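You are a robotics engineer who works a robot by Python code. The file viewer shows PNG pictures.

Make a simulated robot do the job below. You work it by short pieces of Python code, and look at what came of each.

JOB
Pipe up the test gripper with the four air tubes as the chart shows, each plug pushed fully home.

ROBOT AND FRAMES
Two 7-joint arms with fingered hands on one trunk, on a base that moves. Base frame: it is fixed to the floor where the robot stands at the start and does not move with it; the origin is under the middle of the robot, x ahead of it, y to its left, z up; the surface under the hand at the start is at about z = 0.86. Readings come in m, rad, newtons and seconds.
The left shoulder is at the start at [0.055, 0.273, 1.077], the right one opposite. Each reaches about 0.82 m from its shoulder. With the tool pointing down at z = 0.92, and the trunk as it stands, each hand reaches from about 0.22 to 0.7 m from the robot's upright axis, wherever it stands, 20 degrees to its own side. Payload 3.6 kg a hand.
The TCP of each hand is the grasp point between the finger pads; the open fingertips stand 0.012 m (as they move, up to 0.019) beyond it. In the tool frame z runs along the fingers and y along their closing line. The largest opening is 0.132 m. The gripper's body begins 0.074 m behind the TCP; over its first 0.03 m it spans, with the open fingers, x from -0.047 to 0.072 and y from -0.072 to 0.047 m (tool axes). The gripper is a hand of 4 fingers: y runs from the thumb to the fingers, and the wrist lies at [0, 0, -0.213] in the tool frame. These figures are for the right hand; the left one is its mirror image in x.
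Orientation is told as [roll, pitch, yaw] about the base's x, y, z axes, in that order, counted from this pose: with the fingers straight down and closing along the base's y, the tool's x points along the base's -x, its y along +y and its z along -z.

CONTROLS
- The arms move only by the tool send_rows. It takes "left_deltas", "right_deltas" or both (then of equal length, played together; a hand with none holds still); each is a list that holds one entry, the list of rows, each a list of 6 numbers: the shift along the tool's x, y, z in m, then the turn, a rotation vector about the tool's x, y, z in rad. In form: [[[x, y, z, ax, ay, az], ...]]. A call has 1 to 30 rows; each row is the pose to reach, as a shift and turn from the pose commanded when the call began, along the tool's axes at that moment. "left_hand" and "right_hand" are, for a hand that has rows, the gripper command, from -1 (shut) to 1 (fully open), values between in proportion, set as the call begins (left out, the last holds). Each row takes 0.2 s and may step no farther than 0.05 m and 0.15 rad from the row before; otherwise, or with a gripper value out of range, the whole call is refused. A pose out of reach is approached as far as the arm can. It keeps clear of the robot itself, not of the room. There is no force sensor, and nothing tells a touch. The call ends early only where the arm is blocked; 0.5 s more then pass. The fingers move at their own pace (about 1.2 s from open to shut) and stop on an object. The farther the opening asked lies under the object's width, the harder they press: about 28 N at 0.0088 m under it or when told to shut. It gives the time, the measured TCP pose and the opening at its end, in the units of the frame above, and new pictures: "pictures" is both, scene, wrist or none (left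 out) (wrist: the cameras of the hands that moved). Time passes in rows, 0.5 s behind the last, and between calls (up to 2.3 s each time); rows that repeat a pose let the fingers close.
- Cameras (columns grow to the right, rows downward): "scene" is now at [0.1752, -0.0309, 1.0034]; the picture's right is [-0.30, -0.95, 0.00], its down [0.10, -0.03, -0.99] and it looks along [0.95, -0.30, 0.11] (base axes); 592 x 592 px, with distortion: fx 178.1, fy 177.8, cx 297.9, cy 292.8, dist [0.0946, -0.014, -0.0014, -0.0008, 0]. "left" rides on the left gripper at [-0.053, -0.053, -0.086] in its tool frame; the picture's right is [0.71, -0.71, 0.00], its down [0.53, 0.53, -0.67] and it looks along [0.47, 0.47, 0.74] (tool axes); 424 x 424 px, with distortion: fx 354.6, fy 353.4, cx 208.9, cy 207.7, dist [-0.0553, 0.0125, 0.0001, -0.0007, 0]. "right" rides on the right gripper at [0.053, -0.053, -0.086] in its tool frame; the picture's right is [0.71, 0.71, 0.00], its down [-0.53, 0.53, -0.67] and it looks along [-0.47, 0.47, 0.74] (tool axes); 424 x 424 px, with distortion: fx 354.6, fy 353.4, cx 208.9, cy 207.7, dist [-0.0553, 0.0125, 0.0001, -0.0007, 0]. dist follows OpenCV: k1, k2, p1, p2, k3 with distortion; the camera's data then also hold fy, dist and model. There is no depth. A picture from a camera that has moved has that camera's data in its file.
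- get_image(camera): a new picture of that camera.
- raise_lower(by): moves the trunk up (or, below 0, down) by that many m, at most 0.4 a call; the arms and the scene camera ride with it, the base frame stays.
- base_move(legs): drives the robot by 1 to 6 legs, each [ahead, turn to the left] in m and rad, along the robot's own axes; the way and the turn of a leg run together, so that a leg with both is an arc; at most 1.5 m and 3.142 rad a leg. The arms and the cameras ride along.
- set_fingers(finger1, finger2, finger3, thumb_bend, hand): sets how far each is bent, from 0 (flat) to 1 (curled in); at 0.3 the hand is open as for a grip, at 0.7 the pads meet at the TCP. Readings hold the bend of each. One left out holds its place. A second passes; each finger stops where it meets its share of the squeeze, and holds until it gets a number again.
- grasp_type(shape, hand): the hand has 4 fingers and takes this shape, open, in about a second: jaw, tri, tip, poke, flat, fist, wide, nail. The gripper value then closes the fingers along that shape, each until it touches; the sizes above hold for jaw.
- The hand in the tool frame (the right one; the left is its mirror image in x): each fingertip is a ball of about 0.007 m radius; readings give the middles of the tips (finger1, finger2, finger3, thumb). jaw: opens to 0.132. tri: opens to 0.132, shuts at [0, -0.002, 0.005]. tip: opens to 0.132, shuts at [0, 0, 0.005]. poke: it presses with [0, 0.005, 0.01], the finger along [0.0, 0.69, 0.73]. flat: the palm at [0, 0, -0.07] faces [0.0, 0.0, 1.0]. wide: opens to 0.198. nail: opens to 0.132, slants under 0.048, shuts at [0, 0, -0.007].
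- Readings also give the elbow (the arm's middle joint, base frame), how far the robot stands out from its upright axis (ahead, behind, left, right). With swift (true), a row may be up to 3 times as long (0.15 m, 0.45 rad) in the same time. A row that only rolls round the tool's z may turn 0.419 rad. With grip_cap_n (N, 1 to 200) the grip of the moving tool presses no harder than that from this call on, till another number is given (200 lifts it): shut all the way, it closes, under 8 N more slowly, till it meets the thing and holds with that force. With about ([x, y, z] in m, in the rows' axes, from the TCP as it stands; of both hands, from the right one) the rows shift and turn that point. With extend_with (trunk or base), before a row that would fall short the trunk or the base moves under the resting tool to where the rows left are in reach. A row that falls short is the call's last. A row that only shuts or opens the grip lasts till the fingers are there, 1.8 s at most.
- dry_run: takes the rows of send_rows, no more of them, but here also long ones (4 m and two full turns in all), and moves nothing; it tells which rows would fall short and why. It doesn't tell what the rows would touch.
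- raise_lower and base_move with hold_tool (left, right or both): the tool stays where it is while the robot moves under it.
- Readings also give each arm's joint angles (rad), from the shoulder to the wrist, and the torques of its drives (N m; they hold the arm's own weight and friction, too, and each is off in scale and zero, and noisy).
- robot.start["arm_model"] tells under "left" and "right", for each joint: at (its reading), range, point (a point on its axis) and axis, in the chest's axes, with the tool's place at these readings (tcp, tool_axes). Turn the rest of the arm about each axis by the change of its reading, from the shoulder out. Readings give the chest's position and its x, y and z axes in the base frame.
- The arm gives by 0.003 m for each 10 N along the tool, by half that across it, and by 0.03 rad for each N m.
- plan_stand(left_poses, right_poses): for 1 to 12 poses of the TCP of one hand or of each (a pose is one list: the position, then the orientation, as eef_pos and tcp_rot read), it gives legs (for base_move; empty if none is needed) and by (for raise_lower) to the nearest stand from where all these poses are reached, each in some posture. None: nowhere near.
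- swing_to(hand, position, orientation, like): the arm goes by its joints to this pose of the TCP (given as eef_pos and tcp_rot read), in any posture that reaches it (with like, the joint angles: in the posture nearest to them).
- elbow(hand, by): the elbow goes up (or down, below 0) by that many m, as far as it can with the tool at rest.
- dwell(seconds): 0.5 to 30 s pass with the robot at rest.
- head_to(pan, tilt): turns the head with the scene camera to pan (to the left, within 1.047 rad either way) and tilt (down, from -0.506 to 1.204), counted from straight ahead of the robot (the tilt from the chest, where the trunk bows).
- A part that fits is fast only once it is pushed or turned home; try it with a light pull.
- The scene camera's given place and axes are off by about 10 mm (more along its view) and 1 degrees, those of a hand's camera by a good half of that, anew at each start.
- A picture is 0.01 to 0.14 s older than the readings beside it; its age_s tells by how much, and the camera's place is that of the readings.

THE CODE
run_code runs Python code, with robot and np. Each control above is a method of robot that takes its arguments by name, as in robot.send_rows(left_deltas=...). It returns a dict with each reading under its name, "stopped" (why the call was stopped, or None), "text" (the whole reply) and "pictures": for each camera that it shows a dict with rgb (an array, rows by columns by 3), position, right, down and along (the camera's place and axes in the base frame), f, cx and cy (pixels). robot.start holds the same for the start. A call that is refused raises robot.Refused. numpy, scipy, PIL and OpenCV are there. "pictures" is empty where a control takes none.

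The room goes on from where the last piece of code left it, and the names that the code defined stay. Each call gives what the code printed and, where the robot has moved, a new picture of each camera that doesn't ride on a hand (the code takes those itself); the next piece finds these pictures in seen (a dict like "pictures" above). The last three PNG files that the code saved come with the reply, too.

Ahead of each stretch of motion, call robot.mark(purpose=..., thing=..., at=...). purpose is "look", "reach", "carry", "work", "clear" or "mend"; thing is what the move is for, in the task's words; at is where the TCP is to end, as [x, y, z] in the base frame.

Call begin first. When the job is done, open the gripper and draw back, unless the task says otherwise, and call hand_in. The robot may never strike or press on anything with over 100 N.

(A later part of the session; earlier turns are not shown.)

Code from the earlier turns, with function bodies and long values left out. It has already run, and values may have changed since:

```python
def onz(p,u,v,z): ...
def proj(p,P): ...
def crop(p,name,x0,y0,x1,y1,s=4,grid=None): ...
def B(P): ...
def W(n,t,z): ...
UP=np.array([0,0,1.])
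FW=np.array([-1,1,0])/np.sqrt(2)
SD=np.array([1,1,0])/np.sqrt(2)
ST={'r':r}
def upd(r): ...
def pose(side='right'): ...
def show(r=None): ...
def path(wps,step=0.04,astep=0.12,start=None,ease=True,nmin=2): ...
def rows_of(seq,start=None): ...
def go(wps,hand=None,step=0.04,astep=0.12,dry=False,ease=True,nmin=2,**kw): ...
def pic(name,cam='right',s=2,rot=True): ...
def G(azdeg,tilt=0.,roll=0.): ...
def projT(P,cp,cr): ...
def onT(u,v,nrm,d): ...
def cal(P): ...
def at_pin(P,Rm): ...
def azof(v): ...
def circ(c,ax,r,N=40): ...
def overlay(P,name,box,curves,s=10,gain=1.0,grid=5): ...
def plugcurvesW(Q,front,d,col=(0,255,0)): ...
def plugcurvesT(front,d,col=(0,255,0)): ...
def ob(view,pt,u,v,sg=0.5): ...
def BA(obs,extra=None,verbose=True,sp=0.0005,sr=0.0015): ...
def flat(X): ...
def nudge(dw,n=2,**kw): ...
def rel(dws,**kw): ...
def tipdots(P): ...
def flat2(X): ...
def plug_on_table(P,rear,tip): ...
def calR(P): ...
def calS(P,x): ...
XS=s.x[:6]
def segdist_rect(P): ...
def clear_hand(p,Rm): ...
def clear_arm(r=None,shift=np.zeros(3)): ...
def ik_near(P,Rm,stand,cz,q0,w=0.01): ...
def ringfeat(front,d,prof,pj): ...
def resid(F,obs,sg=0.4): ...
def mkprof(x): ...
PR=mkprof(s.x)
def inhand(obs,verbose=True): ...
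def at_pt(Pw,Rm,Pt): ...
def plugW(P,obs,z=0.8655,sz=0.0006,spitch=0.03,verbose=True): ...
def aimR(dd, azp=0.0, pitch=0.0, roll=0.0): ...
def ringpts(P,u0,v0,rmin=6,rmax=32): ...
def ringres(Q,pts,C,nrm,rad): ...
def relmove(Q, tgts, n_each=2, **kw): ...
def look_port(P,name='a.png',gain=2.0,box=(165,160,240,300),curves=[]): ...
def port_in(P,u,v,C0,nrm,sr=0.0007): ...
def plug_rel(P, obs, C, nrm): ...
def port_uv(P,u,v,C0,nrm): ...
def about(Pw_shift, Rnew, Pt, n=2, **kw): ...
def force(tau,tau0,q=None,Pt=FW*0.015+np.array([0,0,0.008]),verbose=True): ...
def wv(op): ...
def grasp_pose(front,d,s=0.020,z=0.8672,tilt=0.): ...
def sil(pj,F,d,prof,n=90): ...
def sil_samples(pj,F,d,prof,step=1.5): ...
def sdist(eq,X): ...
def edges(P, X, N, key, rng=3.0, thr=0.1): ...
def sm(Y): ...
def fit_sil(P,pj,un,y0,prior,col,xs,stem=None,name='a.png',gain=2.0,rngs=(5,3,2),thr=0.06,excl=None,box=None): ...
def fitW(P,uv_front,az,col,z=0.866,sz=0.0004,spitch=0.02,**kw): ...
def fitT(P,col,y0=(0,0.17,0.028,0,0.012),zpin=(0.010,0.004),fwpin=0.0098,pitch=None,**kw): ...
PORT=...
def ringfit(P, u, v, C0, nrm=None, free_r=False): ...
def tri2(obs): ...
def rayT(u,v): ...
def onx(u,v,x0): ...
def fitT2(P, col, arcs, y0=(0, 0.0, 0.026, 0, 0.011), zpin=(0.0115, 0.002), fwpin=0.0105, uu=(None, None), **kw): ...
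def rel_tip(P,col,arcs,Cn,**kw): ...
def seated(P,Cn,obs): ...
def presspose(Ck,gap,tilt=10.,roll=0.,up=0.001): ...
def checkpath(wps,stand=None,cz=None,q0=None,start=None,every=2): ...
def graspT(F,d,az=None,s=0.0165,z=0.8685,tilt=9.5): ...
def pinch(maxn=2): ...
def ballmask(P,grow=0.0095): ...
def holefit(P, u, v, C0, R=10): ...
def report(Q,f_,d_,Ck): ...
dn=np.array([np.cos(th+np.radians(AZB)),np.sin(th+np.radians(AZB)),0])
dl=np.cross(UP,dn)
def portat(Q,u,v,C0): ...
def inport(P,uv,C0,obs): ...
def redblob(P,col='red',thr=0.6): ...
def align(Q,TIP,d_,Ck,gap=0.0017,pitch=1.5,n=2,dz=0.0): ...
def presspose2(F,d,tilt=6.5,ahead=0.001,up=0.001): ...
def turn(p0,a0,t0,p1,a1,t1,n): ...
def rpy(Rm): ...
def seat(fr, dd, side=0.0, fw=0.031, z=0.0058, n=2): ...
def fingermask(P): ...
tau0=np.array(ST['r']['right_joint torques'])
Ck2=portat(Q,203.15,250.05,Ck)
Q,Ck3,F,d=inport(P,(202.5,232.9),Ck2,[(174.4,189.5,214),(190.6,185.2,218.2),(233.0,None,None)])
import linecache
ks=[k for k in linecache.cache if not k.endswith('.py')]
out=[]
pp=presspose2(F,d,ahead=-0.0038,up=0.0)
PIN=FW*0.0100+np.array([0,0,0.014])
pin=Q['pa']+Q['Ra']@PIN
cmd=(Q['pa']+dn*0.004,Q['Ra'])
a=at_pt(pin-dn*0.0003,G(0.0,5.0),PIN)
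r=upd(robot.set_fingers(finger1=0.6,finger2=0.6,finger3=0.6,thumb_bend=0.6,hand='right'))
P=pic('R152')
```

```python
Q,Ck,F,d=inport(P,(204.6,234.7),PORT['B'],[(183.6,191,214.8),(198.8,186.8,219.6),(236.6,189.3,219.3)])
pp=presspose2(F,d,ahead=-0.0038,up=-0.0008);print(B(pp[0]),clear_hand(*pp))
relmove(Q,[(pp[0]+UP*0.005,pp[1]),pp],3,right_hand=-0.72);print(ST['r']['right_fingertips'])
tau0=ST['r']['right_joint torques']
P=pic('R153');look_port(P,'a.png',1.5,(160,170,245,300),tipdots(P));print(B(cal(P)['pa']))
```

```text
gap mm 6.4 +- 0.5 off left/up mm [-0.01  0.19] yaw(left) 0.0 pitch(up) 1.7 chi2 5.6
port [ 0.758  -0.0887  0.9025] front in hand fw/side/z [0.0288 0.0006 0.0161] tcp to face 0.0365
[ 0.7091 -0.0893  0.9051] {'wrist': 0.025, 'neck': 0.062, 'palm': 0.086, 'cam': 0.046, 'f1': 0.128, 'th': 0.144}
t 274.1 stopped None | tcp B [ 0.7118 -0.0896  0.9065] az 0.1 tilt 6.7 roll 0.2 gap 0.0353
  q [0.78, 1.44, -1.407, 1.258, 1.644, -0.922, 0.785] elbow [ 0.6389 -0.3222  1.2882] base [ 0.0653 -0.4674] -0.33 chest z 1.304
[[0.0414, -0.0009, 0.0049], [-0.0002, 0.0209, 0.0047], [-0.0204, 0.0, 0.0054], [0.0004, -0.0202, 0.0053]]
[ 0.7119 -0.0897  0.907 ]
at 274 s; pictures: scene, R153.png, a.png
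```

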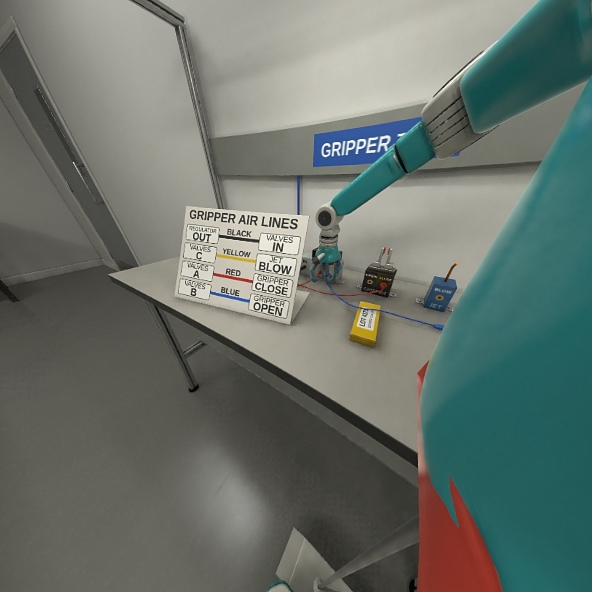

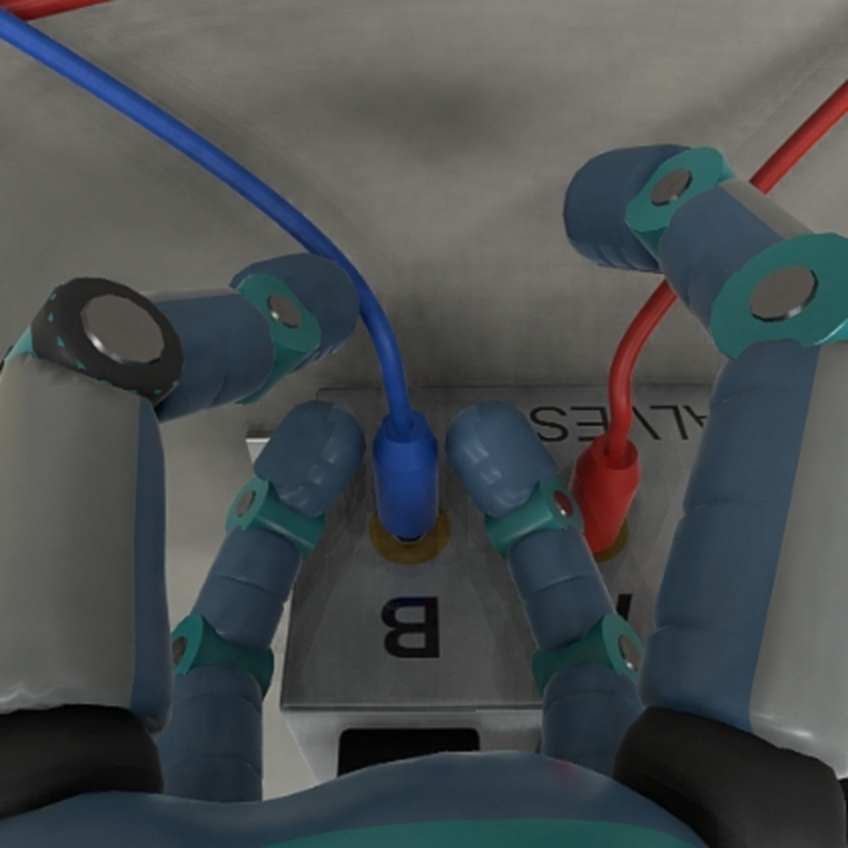

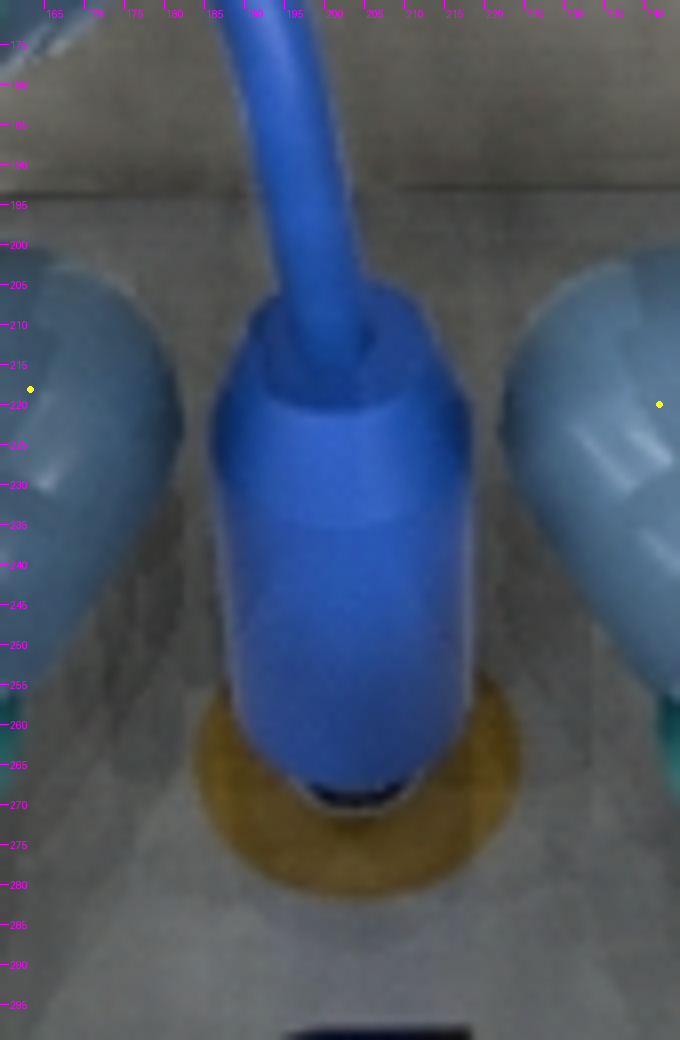

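```python
Q,Ck,F,d=inport(P,(204,264),PORT['B'],[(221.2,190.5,214),(235.3,186,218.5),(268.0,188.5,218.7)])
rear=F+d*PR[0][0];rt=Q['Ra'].T@(rear-Q['pa']);print('rear face in hand fw/side/z',np.round([rt@FW,rt@SD,rt[2]],4))
e=-dn*float(np.clip(0.0148-rt@FW,0,0.003))-UP*0.0013+dl*float(np.clip(rt@SD,-0.001,0.001));print(B(e))
rel([e]*3,right_hand=-0.93);print(ST['r']['right_fingertips']);force(ST['r']['right_joint torques'],tau0)
P=pic('R154');look_port(P,'a.png',1.5,(160,170,245,300),tipdots(P))
```

```text
gap mm 6.6 +- 0.6 off left/up mm [-0.06  0.2 ] yaw(left) -0.0 pitch(up) 2.0 chi2 7.7
port [ 0.758  -0.0893  0.9036] front in hand fw/side/z [0.0389 0.0002 0.008 ] tcp to face 0.0461
rear face in hand fw/side/z [ 0.0119 -0.0001  0.0057]
[-0.0029 -0.0001 -0.0013]
t 276.9 stopped None | tcp B [ 0.71   -0.0907  0.9049] az 0.1 tilt 6.6 roll 0.2 gap 0.0101
  q [0.778, 1.438, -1.407, 1.269, 1.635, -0.918, 0.798] elbow [ 0.6389 -0.321   1.2863] base [ 0.0653 -0.4674] -0.33 chest z 1.304
[[0.011, -0.0008, 0.0043], [0.0, 0.0088, 0.0051], [-0.0088, -0.0003, 0.0037], [0.0, -0.0096, 0.0041]]
force on plug fwd/left/up [1.2 0.3 0.4] resid [-0.   0.   0.   0.1 -0.  -0.   0. ]
at 277 s; pictures: scene, R154.png, a.png
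```

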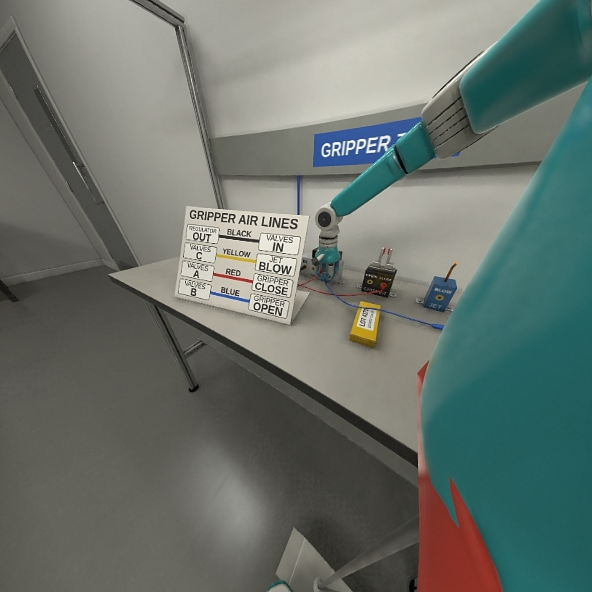

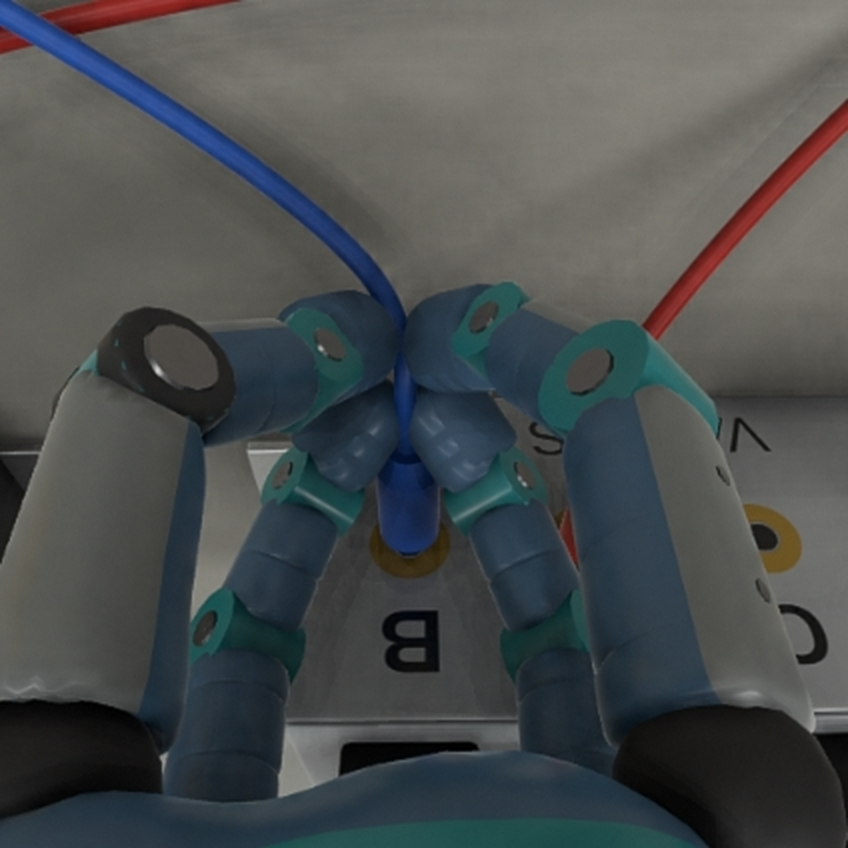

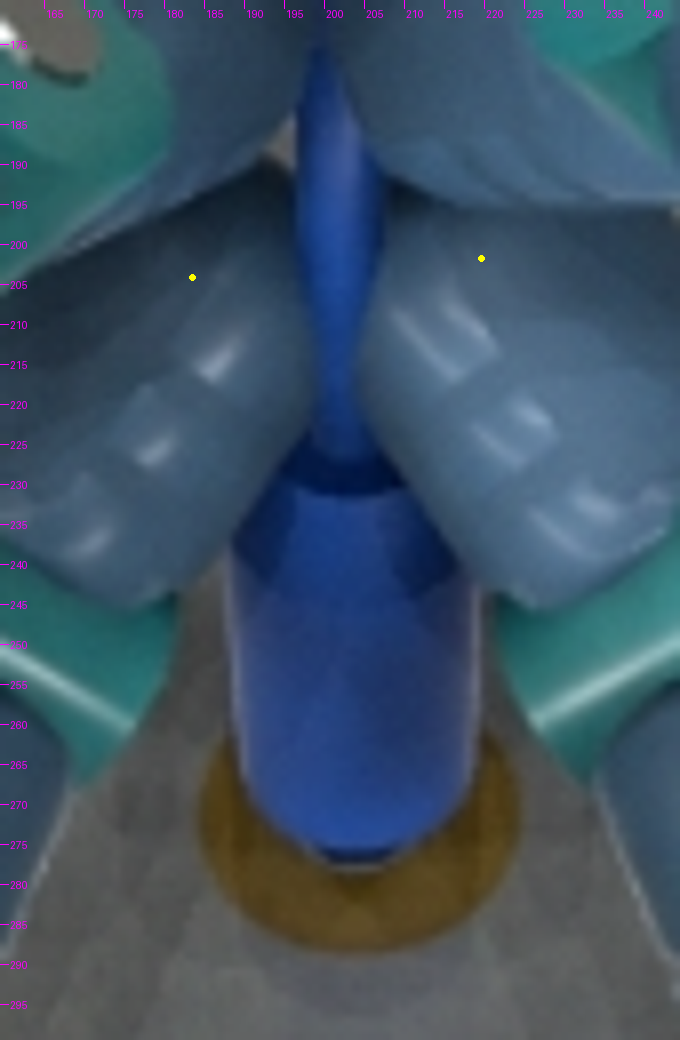

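```python
robot.mark(purpose='work',thing='press the blue plug home in valves B',at=[float(x) for x in pose()[0]+dn*0.010])
rel([dn*x for x in (0.003,0.007,0.011,0.0155,0.020)]);force(ST['r']['right_joint torques'],tau0);print(ST['r']['right_fingertips'])
P=pic('R155');look_port(P,'a.png',1.6,(160,170,245,300));print(B(cal(P)['pa']))
```

```text
t 278.4 stopped None | tcp B [ 0.7156 -0.0874  0.9049] az 0.4 tilt 5.8 roll 0.1 gap 0.0078
  q [0.768, 1.415, -1.388, 1.197, 1.686, -0.93, 0.716] elbow [ 0.6334 -0.3192  1.2774] base [ 0.0653 -0.4674] -0.33 chest z 1.304
force on plug fwd/left/up [24.8  3.   1.5] resid [-0.1  0.4 -0.1  0.3 -0.   0.   0.1]
[[0.0095, -0.0002, 0.0052], [0.0006, 0.0064, 0.0032], [-0.0086, 0.0002, 0.0028], [-0.0001, -0.0083, 0.0039]]
[ 0.7153 -0.0875  0.9047]
at 278 s; pictures: scene, R155.png, a.png
```

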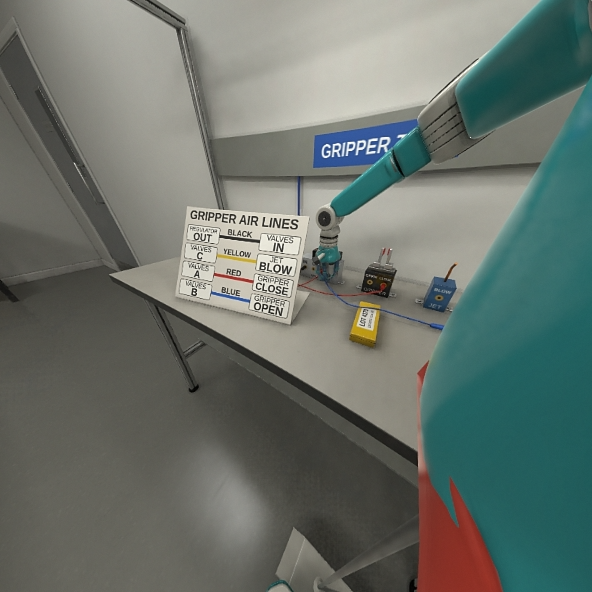

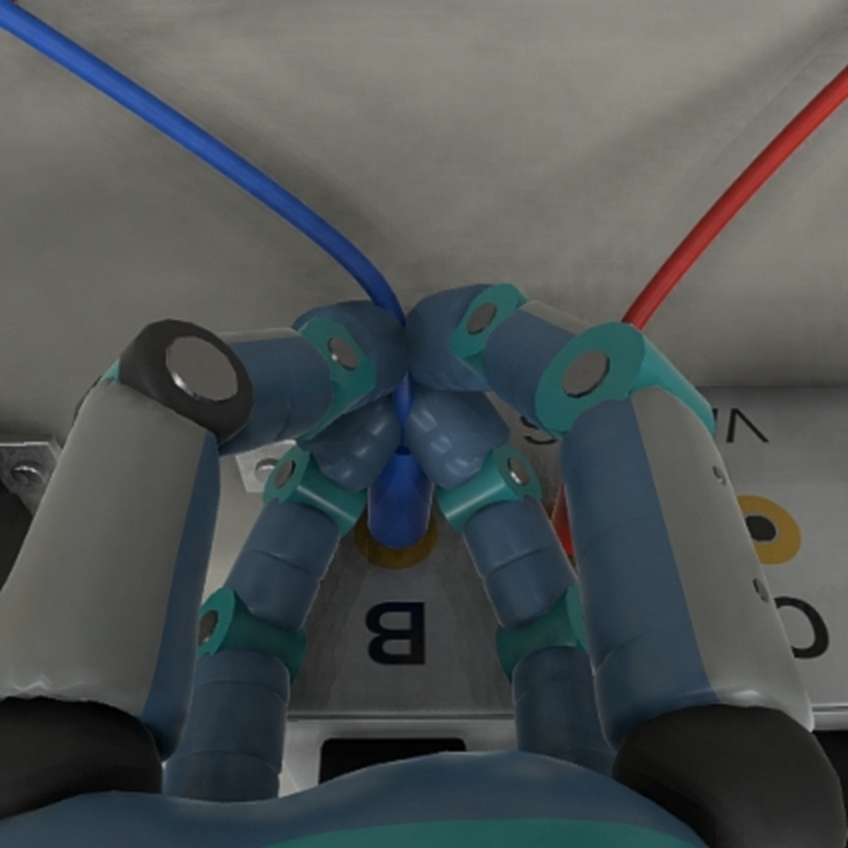

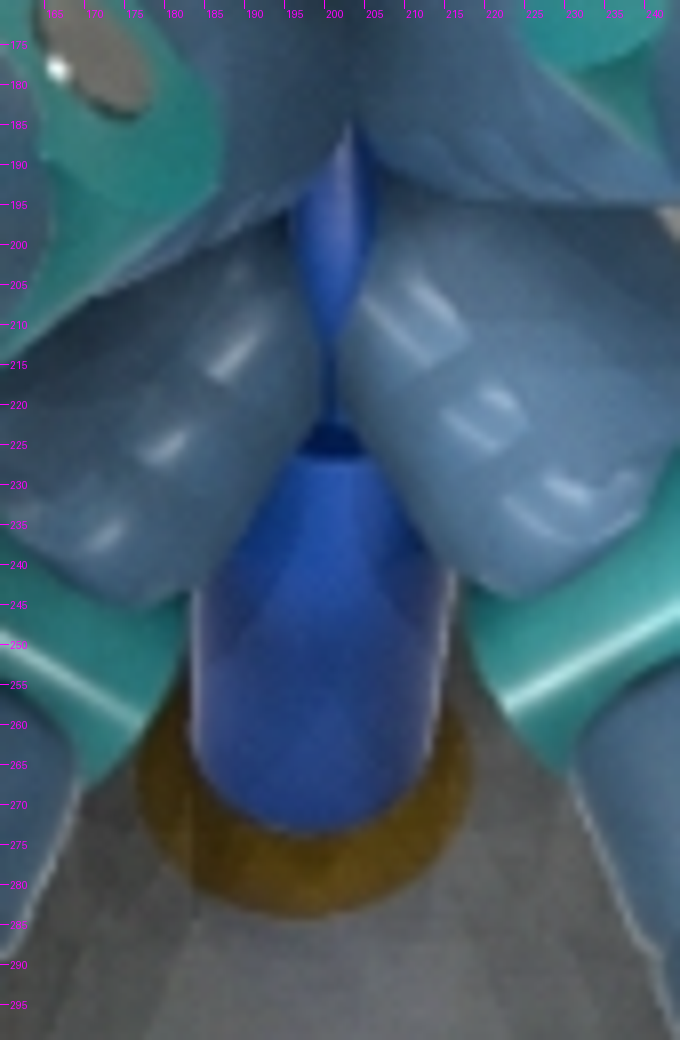

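```python
rel([-dl*0.002,-dl*0.0035+dn*0.002,-dl*0.0035+dn*0.004]);force(ST['r']['right_joint torques'],tau0);print(ST['r']['right_fingertips'])
P=pic('R156');look_port(P,'a.png',1.6,(160,170,245,300));print(B(cal(P)['pa']))
```

```text
t 279.4 stopped None | tcp B [ 0.7186 -0.0891  0.9046] az 0.4 tilt 5.8 roll 0.4 gap 0.0069
  q [0.759, 1.421, -1.384, 1.192, 1.693, -0.925, 0.7] elbow [ 0.6369 -0.3216  1.2797] base [ 0.0653 -0.4674] -0.33 chest z 1.304
force on plug fwd/left/up [24.   0.6 -0.2] resid [-0.4  0.6  0.   0.3 -0.   0.   0.1]
[[0.0096, 0.0001, 0.0051], [-0.0002, 0.0063, 0.0038], [-0.0082, 0.0002, 0.0038], [-0.0003, -0.0086, 0.0045]]
[ 0.7195 -0.0892  0.9052]
at 279 s; pictures: scene, R156.png, a.png
```

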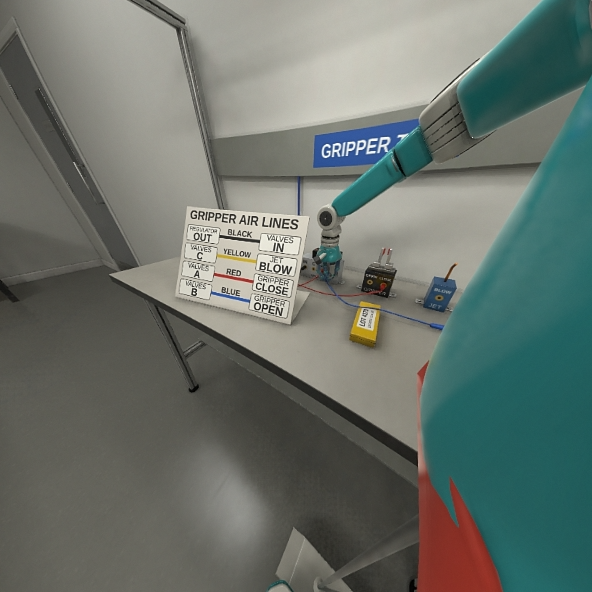

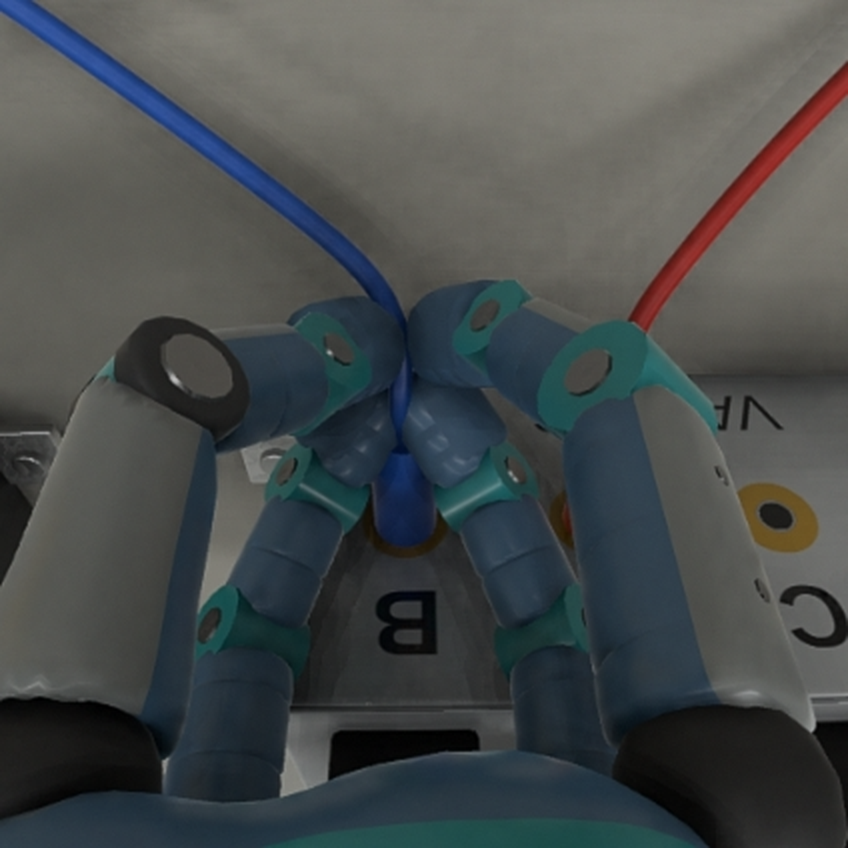

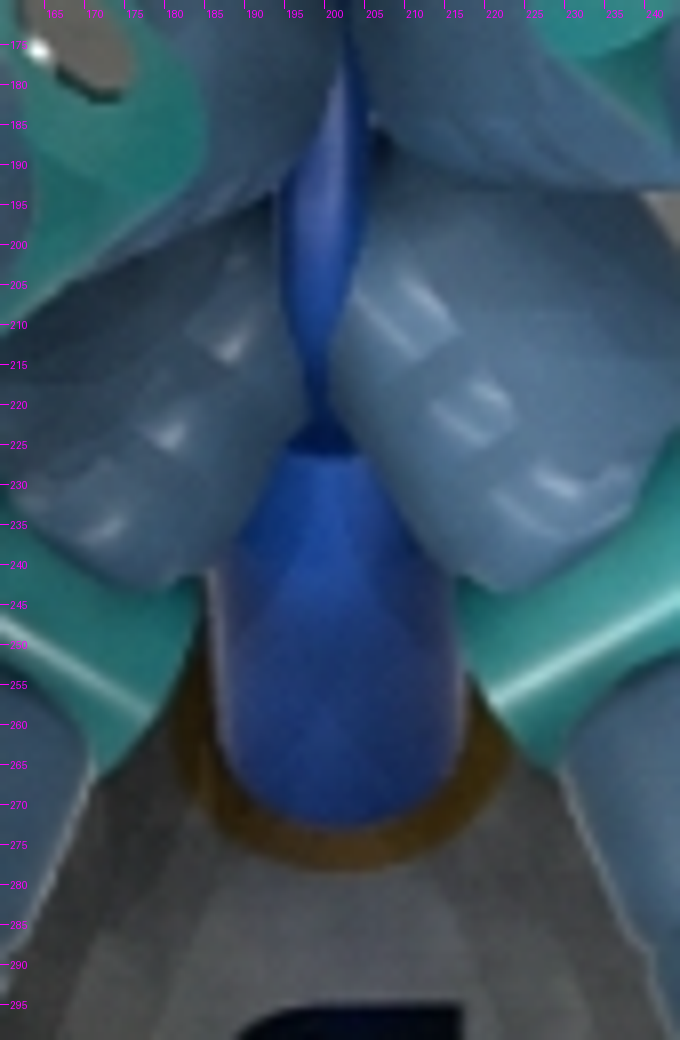

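```python
robot.mark(purpose='work',thing='light pull on the blue plug in valves B',at=[float(x) for x in pose()[0]-dn*0.005])
rel([dn*x+dl*y for x,y in ((-0.005,0.0008),(-0.012,0.002),(-0.019,0.003))]);force(ST['r']['right_joint torques'],tau0);print(ST['r']['right_fingertips'])
P=pic('R157');look_port(P,'a.png',1.6,(160,170,245,300));print(B(cal(P)['pa']),clear_hand(*pose()))
S=pic('s9','scene',0);crop(S,'b.png',290,230,470,370,5,10)
```

```text
t 280.5 stopped None | tcp B [ 0.7159 -0.0896  0.9044] az 0.0 tilt 6.7 roll 0.2 gap 0.0058
  q [0.766, 1.433, -1.389, 1.237, 1.648, -0.925, 0.764] elbow [ 0.6396 -0.3208  1.2861] base [ 0.0653 -0.4674] -0.33 chest z 1.3042
force on plug fwd/left/up [1.3 0.2 0.1] resid [ 0.   0.2 -0.1 -0.1  0.   0.  -0. ]
[[0.0096, 0.0001, 0.0051], [-0.0001, 0.0071, 0.0036], [-0.0087, -0.0008, 0.0056], [0.0005, -0.0073, 0.0041]]
[ 0.716  -0.0896  0.9054] {'wrist': 0.031, 'neck': 0.068, 'palm': 0.092, 'cam': 0.052, 'f1': 0.135, 'th': 0.149}
at 280 s; pictures: scene, R157.png, a.png, b.png
```

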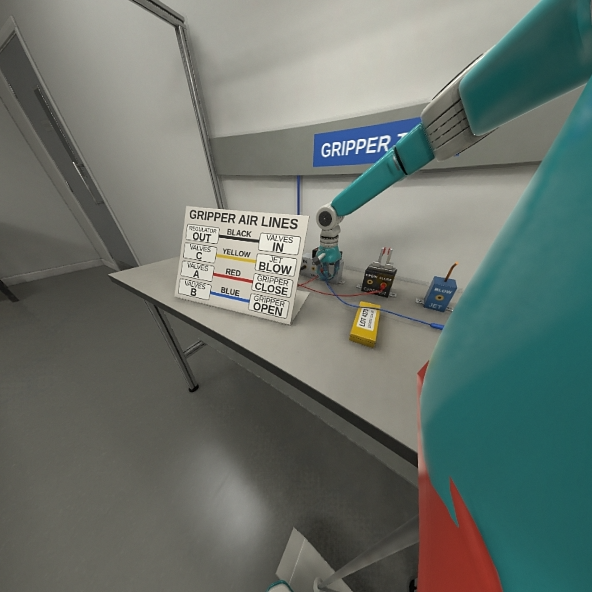

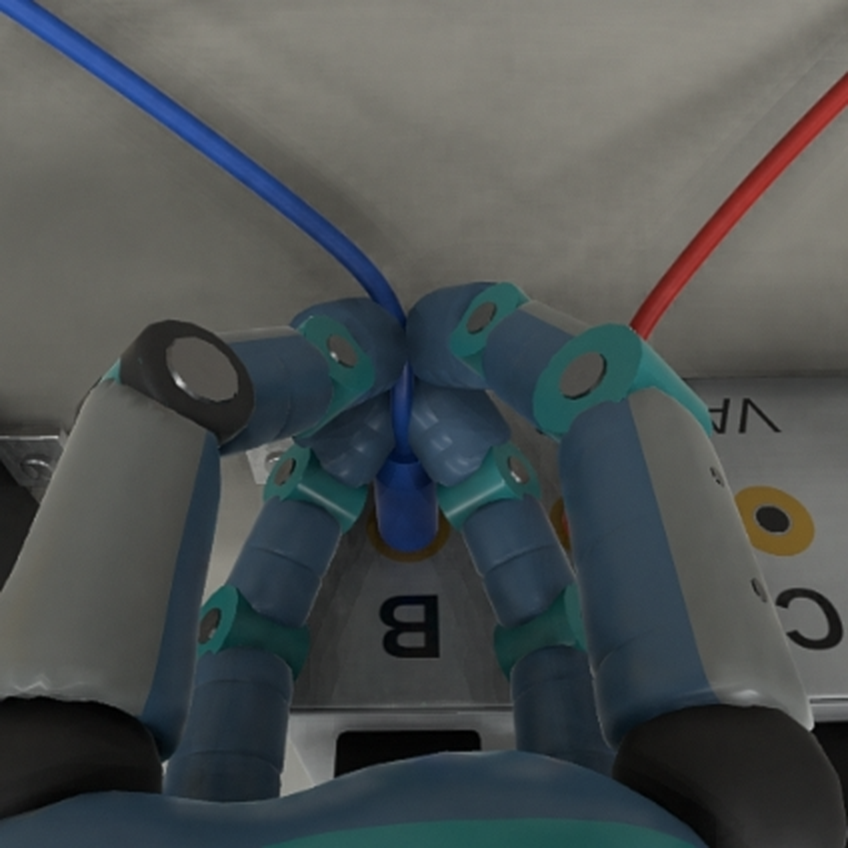

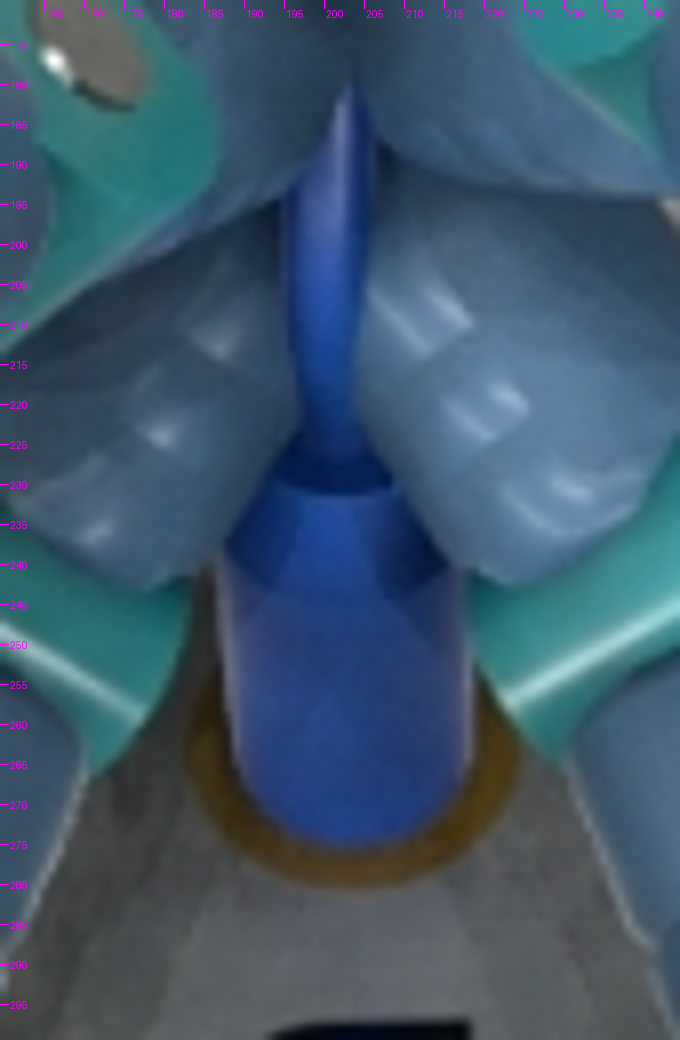

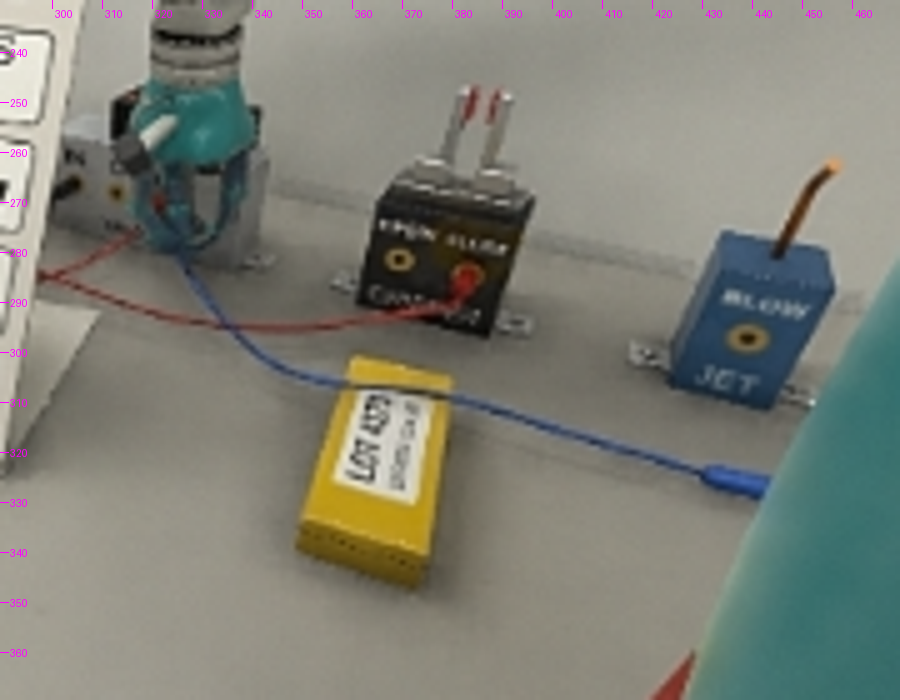

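```python
QS=calS(S,XS)
for uv in [(430.5,324.3),(443,327.3),(420,321.5),(400,315)]: print(uv,B(onz(QS,*uv,0.866)))
print('yellow box corners',[B(onz(QS,*uv,0.88)).round(3) for uv in [(360,300.5),(380,304.5),(375,341),(349.5,334)]])
print('BLOW check',proj(QS,PORT['BLOW'][None]),proj(QS,PORT['OPEN'][None]))
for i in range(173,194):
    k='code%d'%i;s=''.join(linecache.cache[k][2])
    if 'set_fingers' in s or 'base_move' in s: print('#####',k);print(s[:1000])
```

```text
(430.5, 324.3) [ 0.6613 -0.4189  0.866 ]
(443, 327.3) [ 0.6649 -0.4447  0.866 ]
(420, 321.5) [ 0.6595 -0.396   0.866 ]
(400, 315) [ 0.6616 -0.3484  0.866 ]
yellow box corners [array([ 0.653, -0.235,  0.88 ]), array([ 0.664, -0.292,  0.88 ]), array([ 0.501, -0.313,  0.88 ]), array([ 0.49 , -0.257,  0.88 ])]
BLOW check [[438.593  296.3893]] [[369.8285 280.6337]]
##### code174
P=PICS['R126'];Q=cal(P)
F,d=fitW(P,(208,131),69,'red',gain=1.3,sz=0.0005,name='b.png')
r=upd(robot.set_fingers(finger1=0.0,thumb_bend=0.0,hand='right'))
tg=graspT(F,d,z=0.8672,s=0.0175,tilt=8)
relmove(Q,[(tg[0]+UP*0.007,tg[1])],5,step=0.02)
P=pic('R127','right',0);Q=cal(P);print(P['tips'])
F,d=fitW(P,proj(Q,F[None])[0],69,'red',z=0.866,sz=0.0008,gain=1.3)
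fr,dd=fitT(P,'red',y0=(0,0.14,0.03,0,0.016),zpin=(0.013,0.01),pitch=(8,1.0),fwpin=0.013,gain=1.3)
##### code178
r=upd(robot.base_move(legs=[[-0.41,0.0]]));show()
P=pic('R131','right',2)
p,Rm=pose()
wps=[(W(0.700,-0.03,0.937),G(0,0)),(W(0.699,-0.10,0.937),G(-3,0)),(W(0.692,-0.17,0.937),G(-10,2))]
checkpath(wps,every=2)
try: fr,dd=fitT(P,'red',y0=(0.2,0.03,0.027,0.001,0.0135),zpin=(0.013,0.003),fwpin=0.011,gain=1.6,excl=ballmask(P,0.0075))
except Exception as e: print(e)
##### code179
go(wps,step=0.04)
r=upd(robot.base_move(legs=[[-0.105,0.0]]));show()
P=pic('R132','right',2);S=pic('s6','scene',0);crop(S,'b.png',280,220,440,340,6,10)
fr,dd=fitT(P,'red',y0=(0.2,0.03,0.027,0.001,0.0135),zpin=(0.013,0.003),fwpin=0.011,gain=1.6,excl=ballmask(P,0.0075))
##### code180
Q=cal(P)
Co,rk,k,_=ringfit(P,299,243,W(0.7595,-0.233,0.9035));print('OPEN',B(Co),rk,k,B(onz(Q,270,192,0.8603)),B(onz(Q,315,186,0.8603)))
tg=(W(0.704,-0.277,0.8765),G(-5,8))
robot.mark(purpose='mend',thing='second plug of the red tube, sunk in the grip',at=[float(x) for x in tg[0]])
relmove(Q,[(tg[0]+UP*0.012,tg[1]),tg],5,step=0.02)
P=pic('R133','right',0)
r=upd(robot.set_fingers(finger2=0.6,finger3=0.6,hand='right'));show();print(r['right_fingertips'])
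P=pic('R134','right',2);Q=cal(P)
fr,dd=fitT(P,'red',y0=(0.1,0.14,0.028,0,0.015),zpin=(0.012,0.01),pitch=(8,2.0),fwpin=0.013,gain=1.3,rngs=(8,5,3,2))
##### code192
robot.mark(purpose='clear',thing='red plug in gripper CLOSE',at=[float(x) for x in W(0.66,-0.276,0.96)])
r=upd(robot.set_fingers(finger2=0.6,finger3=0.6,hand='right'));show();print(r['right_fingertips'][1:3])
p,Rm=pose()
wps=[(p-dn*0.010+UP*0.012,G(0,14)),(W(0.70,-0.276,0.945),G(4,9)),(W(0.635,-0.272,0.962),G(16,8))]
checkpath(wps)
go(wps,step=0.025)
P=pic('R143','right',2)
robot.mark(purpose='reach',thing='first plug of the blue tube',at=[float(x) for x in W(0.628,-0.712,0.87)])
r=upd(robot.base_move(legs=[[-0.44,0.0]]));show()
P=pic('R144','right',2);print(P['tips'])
at 280 s; pictures: none, as the robot has not moved
```

```python
p,Rm=pose()
wps=[(p-dn*0.003+UP*0.012,G(0,6)),(W(0.705,-0.10,0.945),G(-3,4)),(W(0.685,-0.18,0.962),G(-35,5)),(W(0.660,-0.275,0.962),G(-82,8))]
q=checkpath(wps,every=3)
st=np.array(ST['r']['robot x, y, heading']);st2=st.copy();st2[:2]+=-0.14*np.array([np.cos(st[2]),np.sin(st[2])])
print(st,st2)
s0=(W(0.660,-0.415,0.962),G(-82,8))
w2=[(W(0.661,-0.416,0.87),G(-82,8)),(W(0.661,-0.41,0.90),G(-80,6)),(W(0.68,-0.33,0.935),G(-40,3)),(W(0.695,-0.25,0.925),G(-5,2)),(W(0.715,-0.2334,0.917),G(0,2))]
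q=checkpath(w2,stand=list(st2),q0=q,start=s0,every=3)
```

```text
[ 0.712 -0.09   0.918] az 0 wrist 0.031 forearm 0.044 err 0.0 q [ 0.77  1.46 -1.38  1.26  1.66 -0.95  0.77] elbow [ 0.64 -0.32  1.29]
[ 0.695 -0.129  0.956] az -16 cam 0.026 forearm 0.063 err 0.0002 q [ 0.77  1.63 -1.38  1.52  1.68 -0.96  1.11] elbow [ 0.65 -0.36  1.33]
[ 0.685 -0.181  0.962] az -36 cam 0.044 forearm 0.092 err 0.0001 q [ 0.73  1.77 -1.42  1.71  1.66 -0.91  1.52] elbow [ 0.65 -0.39  1.36]
[ 0.674 -0.224  0.962] az -55 cam 0.066 forearm 0.117 err 0.0001 q [ 0.69  1.84 -1.45  1.83  1.65 -0.87  1.89] elbow [ 0.65 -0.41  1.38]
[ 0.663 -0.262  0.962] az -75 cam 0.095 forearm 0.144 err 0.0001 q [ 0.65  1.91 -1.49  1.92  1.66 -0.83  2.22] elbow [ 0.65 -0.43  1.39]
[ 0.66  -0.275  0.962] az -82 cam 0.107 forearm 0.153 err 0.0 q [ 0.64  1.93 -1.5   1.94  1.67 -0.81  2.34] elbow [ 0.65 -0.43  1.4 ]
[-0.0392 -0.4703  1.343 ] [-0.0708 -0.6067  1.343 ]
[ 0.66  -0.415  0.931] az -82 cam 0.239 forearm 0.285 err 0.0001 q [ 0.61  1.85 -1.53  1.89  1.63 -0.76  2.36] elbow [ 0.65 -0.56  1.38]
[ 0.661 -0.415  0.875] az -81 cam 0.245 forearm 0.286 err 0.0 q [ 0.55  1.71 -1.56  1.77  1.57 -0.66  2.39] elbow [ 0.66 -0.54  1.33]
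[ 0.665 -0.386  0.921] az -65 cam 0.217 forearm 0.269 err 0.0001 q [ 0.61  1.8  -1.51  1.83  1.61 -0.73  2.09] elbow [ 0.65 -0.55  1.36]
[ 0.677 -0.342  0.934] az -46 cam 0.189 forearm 0.235 err 0.0002 q [ 0.67  1.76 -1.46  1.73  1.66 -0.8   1.69] elbow [ 0.65 -0.53  1.35]
[ 0.683 -0.298  0.933] az -26 f1 0.168 forearm 0.199 err 0.0001 q [ 0.72  1.66 -1.42  1.59  1.69 -0.86  1.3 ] elbow [ 0.65 -0.51  1.34]
[ 0.694 -0.252  0.926] az -6 f1 0.137 forearm 0.162 err 0.0002 q [ 0.75  1.54 -1.39  1.39  1.73 -0.92  0.87] elbow [ 0.65 -0.48  1.31]
[ 0.715 -0.233  0.917] az 0 wrist 0.142 forearm 0.155 err 0.0001 q [ 0.75  1.45 -1.37  1.2   1.78 -0.96  0.64] elbow [ 0.64 -0.47  1.29]
at 280 s; pictures: none, as the robot has not moved
```

```python
wps=[(p-dn*0.003+UP*0.012,G(0,6)),(W(0.706,-0.11,0.945),G(-1,4)),(W(0.690,-0.19,0.960),G(-30,5)),(W(0.662,-0.275,0.958),G(-82,8))]
robot.mark(purpose='clear',thing='blue plug in valves B',at=[float(x) for x in wps[-1][0]])
go(wps,hand=-0.66,step=0.03)
P=pic('R158')
robot.mark(purpose='reach',thing='second plug of the blue tube',at=[float(x) for x in W(0.661,-0.416,0.87)])
r=upd(robot.base_move(legs=[[-0.14,0.0]]));show()
P=pic('R159');print(P['tips'])
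```

```text
t 284.2 stopped None | tcp B [ 0.6617 -0.2743  0.9579] az -81.9 tilt 8.0 roll -0.1 gap 0.0343
  q [0.574, 1.932, -1.435, 1.93, 1.686, -0.813, 2.32] elbow [ 0.6469 -0.4289  1.3926] base [ 0.0653 -0.4674] -0.33 chest z 1.3042
t 285.6 stopped None | tcp B [ 0.6617 -0.4147  0.9583] az -81.9 tilt 8.1 roll -0.2 gap 0.0343
  q [0.574, 1.932, -1.433, 1.93, 1.686, -0.813, 2.318] elbow [ 0.6482 -0.5726  1.3936] base [ 0.0624 -0.6098] -0.16 chest z 1.3036
[[ 0.0231  0.0003  0.005 ]
 [ 0.      0.0237  0.0052]
 [-0.0241  0.      0.0045]
 [ 0.0002 -0.0237  0.0051]]
at 286 s; pictures: scene, R158.png, R159.png
```

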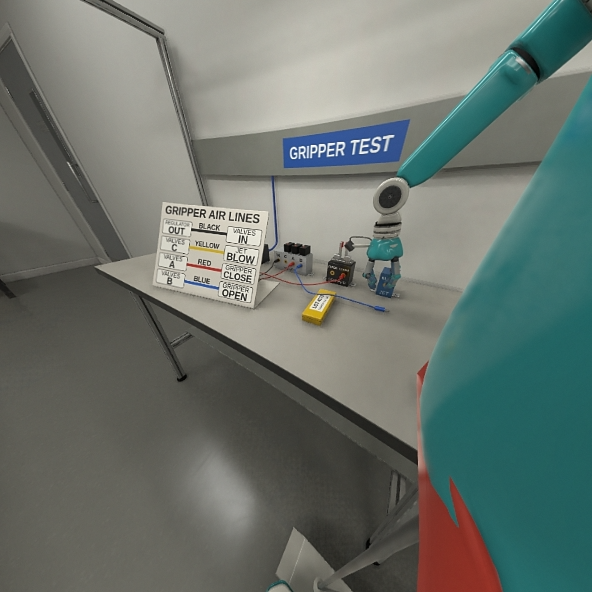

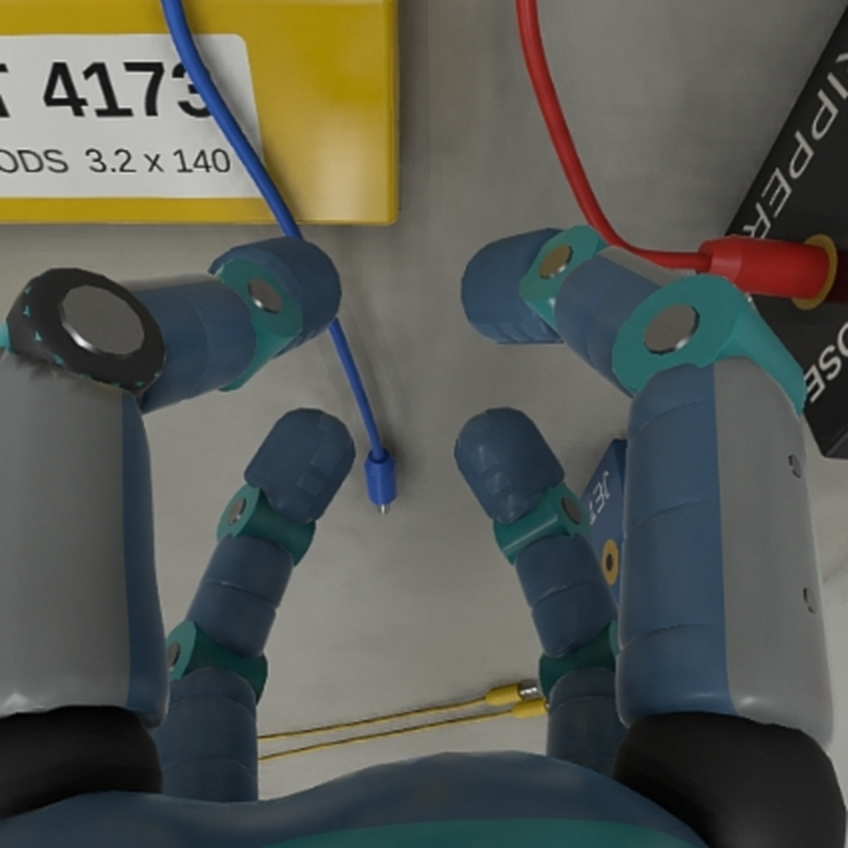

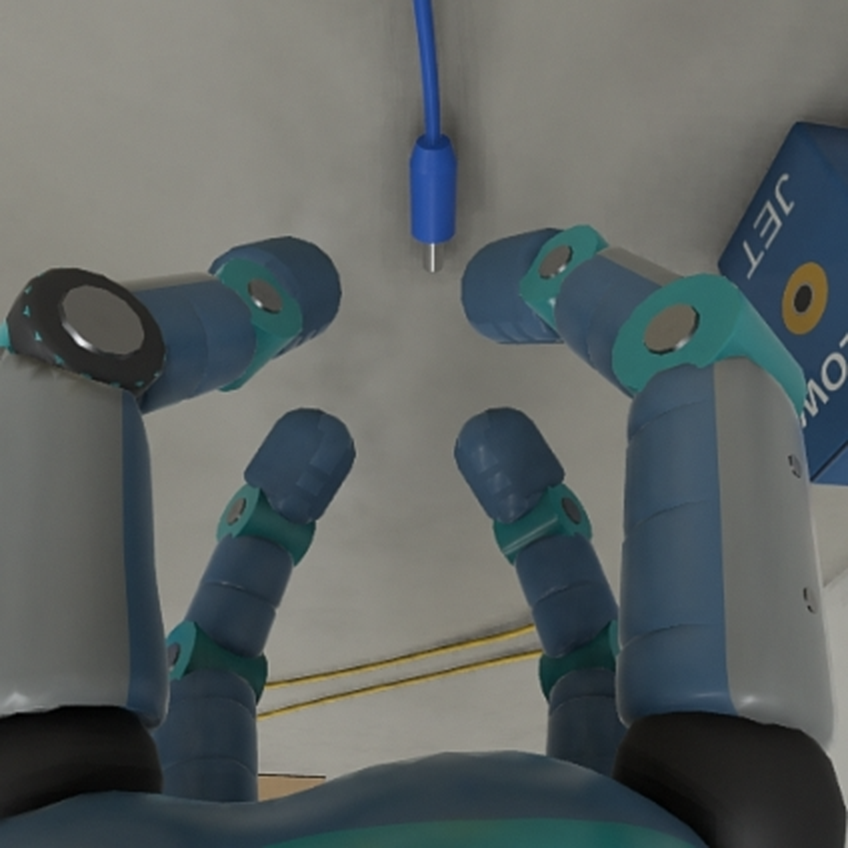

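```python
Q=cal(P)
F,d=fitW(P,(216.5,115),-82,'blue',gain=1.3)
print('BLOW by height',B(onz(Q,401.5,149,0.9037)),'foot line',B(onz(Q,360,134,0.8603)),B(onz(Q,398,62,0.8603)))
tg=graspT(F,d,z=0.8672,s=0.0175,tilt=8)
print(B(tg[0]),[B(tg[0]+tg[1]@np.array(x)).round(3) for x in [(0.105,0,-0.012),(0,-0.105,-0.012)]])
```

```text
edge pts 76 rms px 0.14 mean 0.1 sd [0.0001 0.0004 0.0005 0.0096 0.0212]
front [ 0.6735 -0.4459  0.8662] az -81.1 pitch 0.3
BLOW by height [ 0.7623 -0.4259  0.9037] foot line [ 0.7655 -0.4509  0.8603] [ 0.7638 -0.4027  0.8603]
[ 0.6686 -0.4152  0.8705] [array([ 0.73 , -0.329,  0.872]), array([ 0.584, -0.352,  0.872])]
at 286 s; pictures: a.png
```

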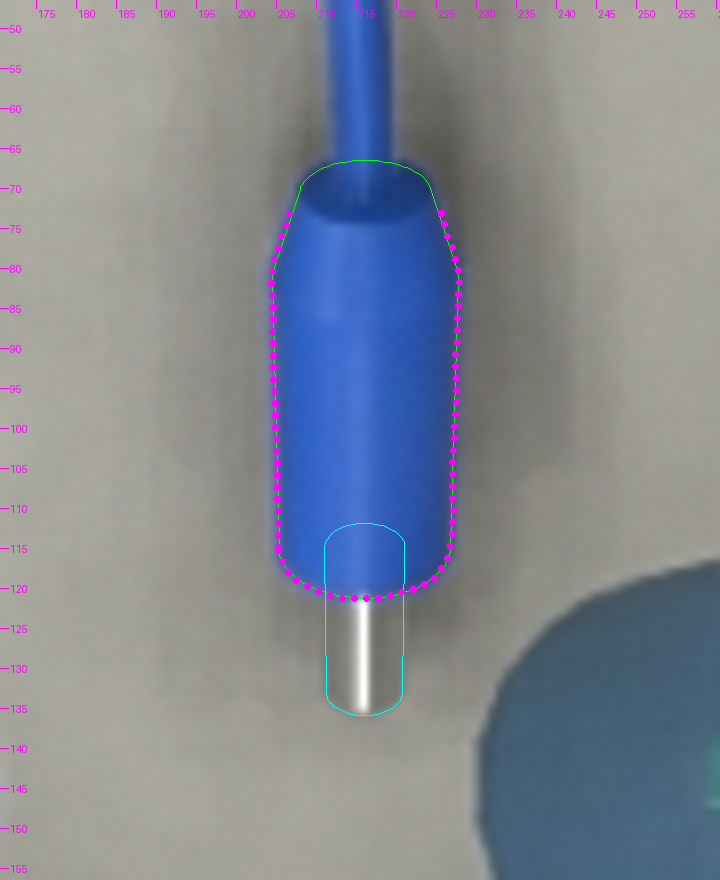

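```python
r=upd(robot.set_fingers(finger1=0.0,thumb_bend=0.0,hand='right'))
relmove(Q,[(tg[0]+UP*0.007,tg[1])],5,step=0.02)
P=pic('R160');Q=cal(P);print(P['tips'])
fr,dd=fitT(P,'blue',y0=(0,0.14,0.03,0,0.016),zpin=(0.013,0.01),pitch=(8,1.0),fwpin=0.013,gain=1.3,excl=ballmask(P,0.0075))
```

```text
t 288.3 stopped None | tcp B [ 0.6684 -0.4172  0.8769] az -81.1 tilt 8.1 roll 0.1 gap 0.1257
  q [0.492, 1.717, -1.475, 1.752, 1.585, -0.7, 2.351] elbow [ 0.6576 -0.5428  1.3315] base [ 0.0624 -0.6098] -0.16 chest z 1.3027
[[ 0.0968 -0.0001 -0.0112]
 [ 0.      0.0237  0.0052]
 [-0.0241  0.      0.0045]
 [ 0.0004 -0.1015 -0.0152]]
edge pts 89 rms px 0.09 mean 0.0 sd [0.0066 0.0154 0.0007 0.0001 0.0007]
yaw -0.3 level at tilt 8.1 front fw/side/z [ 0.0275 -0.0001  0.0149] axis at pinch side/z -0.0 0.0128
at 288 s; pictures: scene, R160.png, a.png
```

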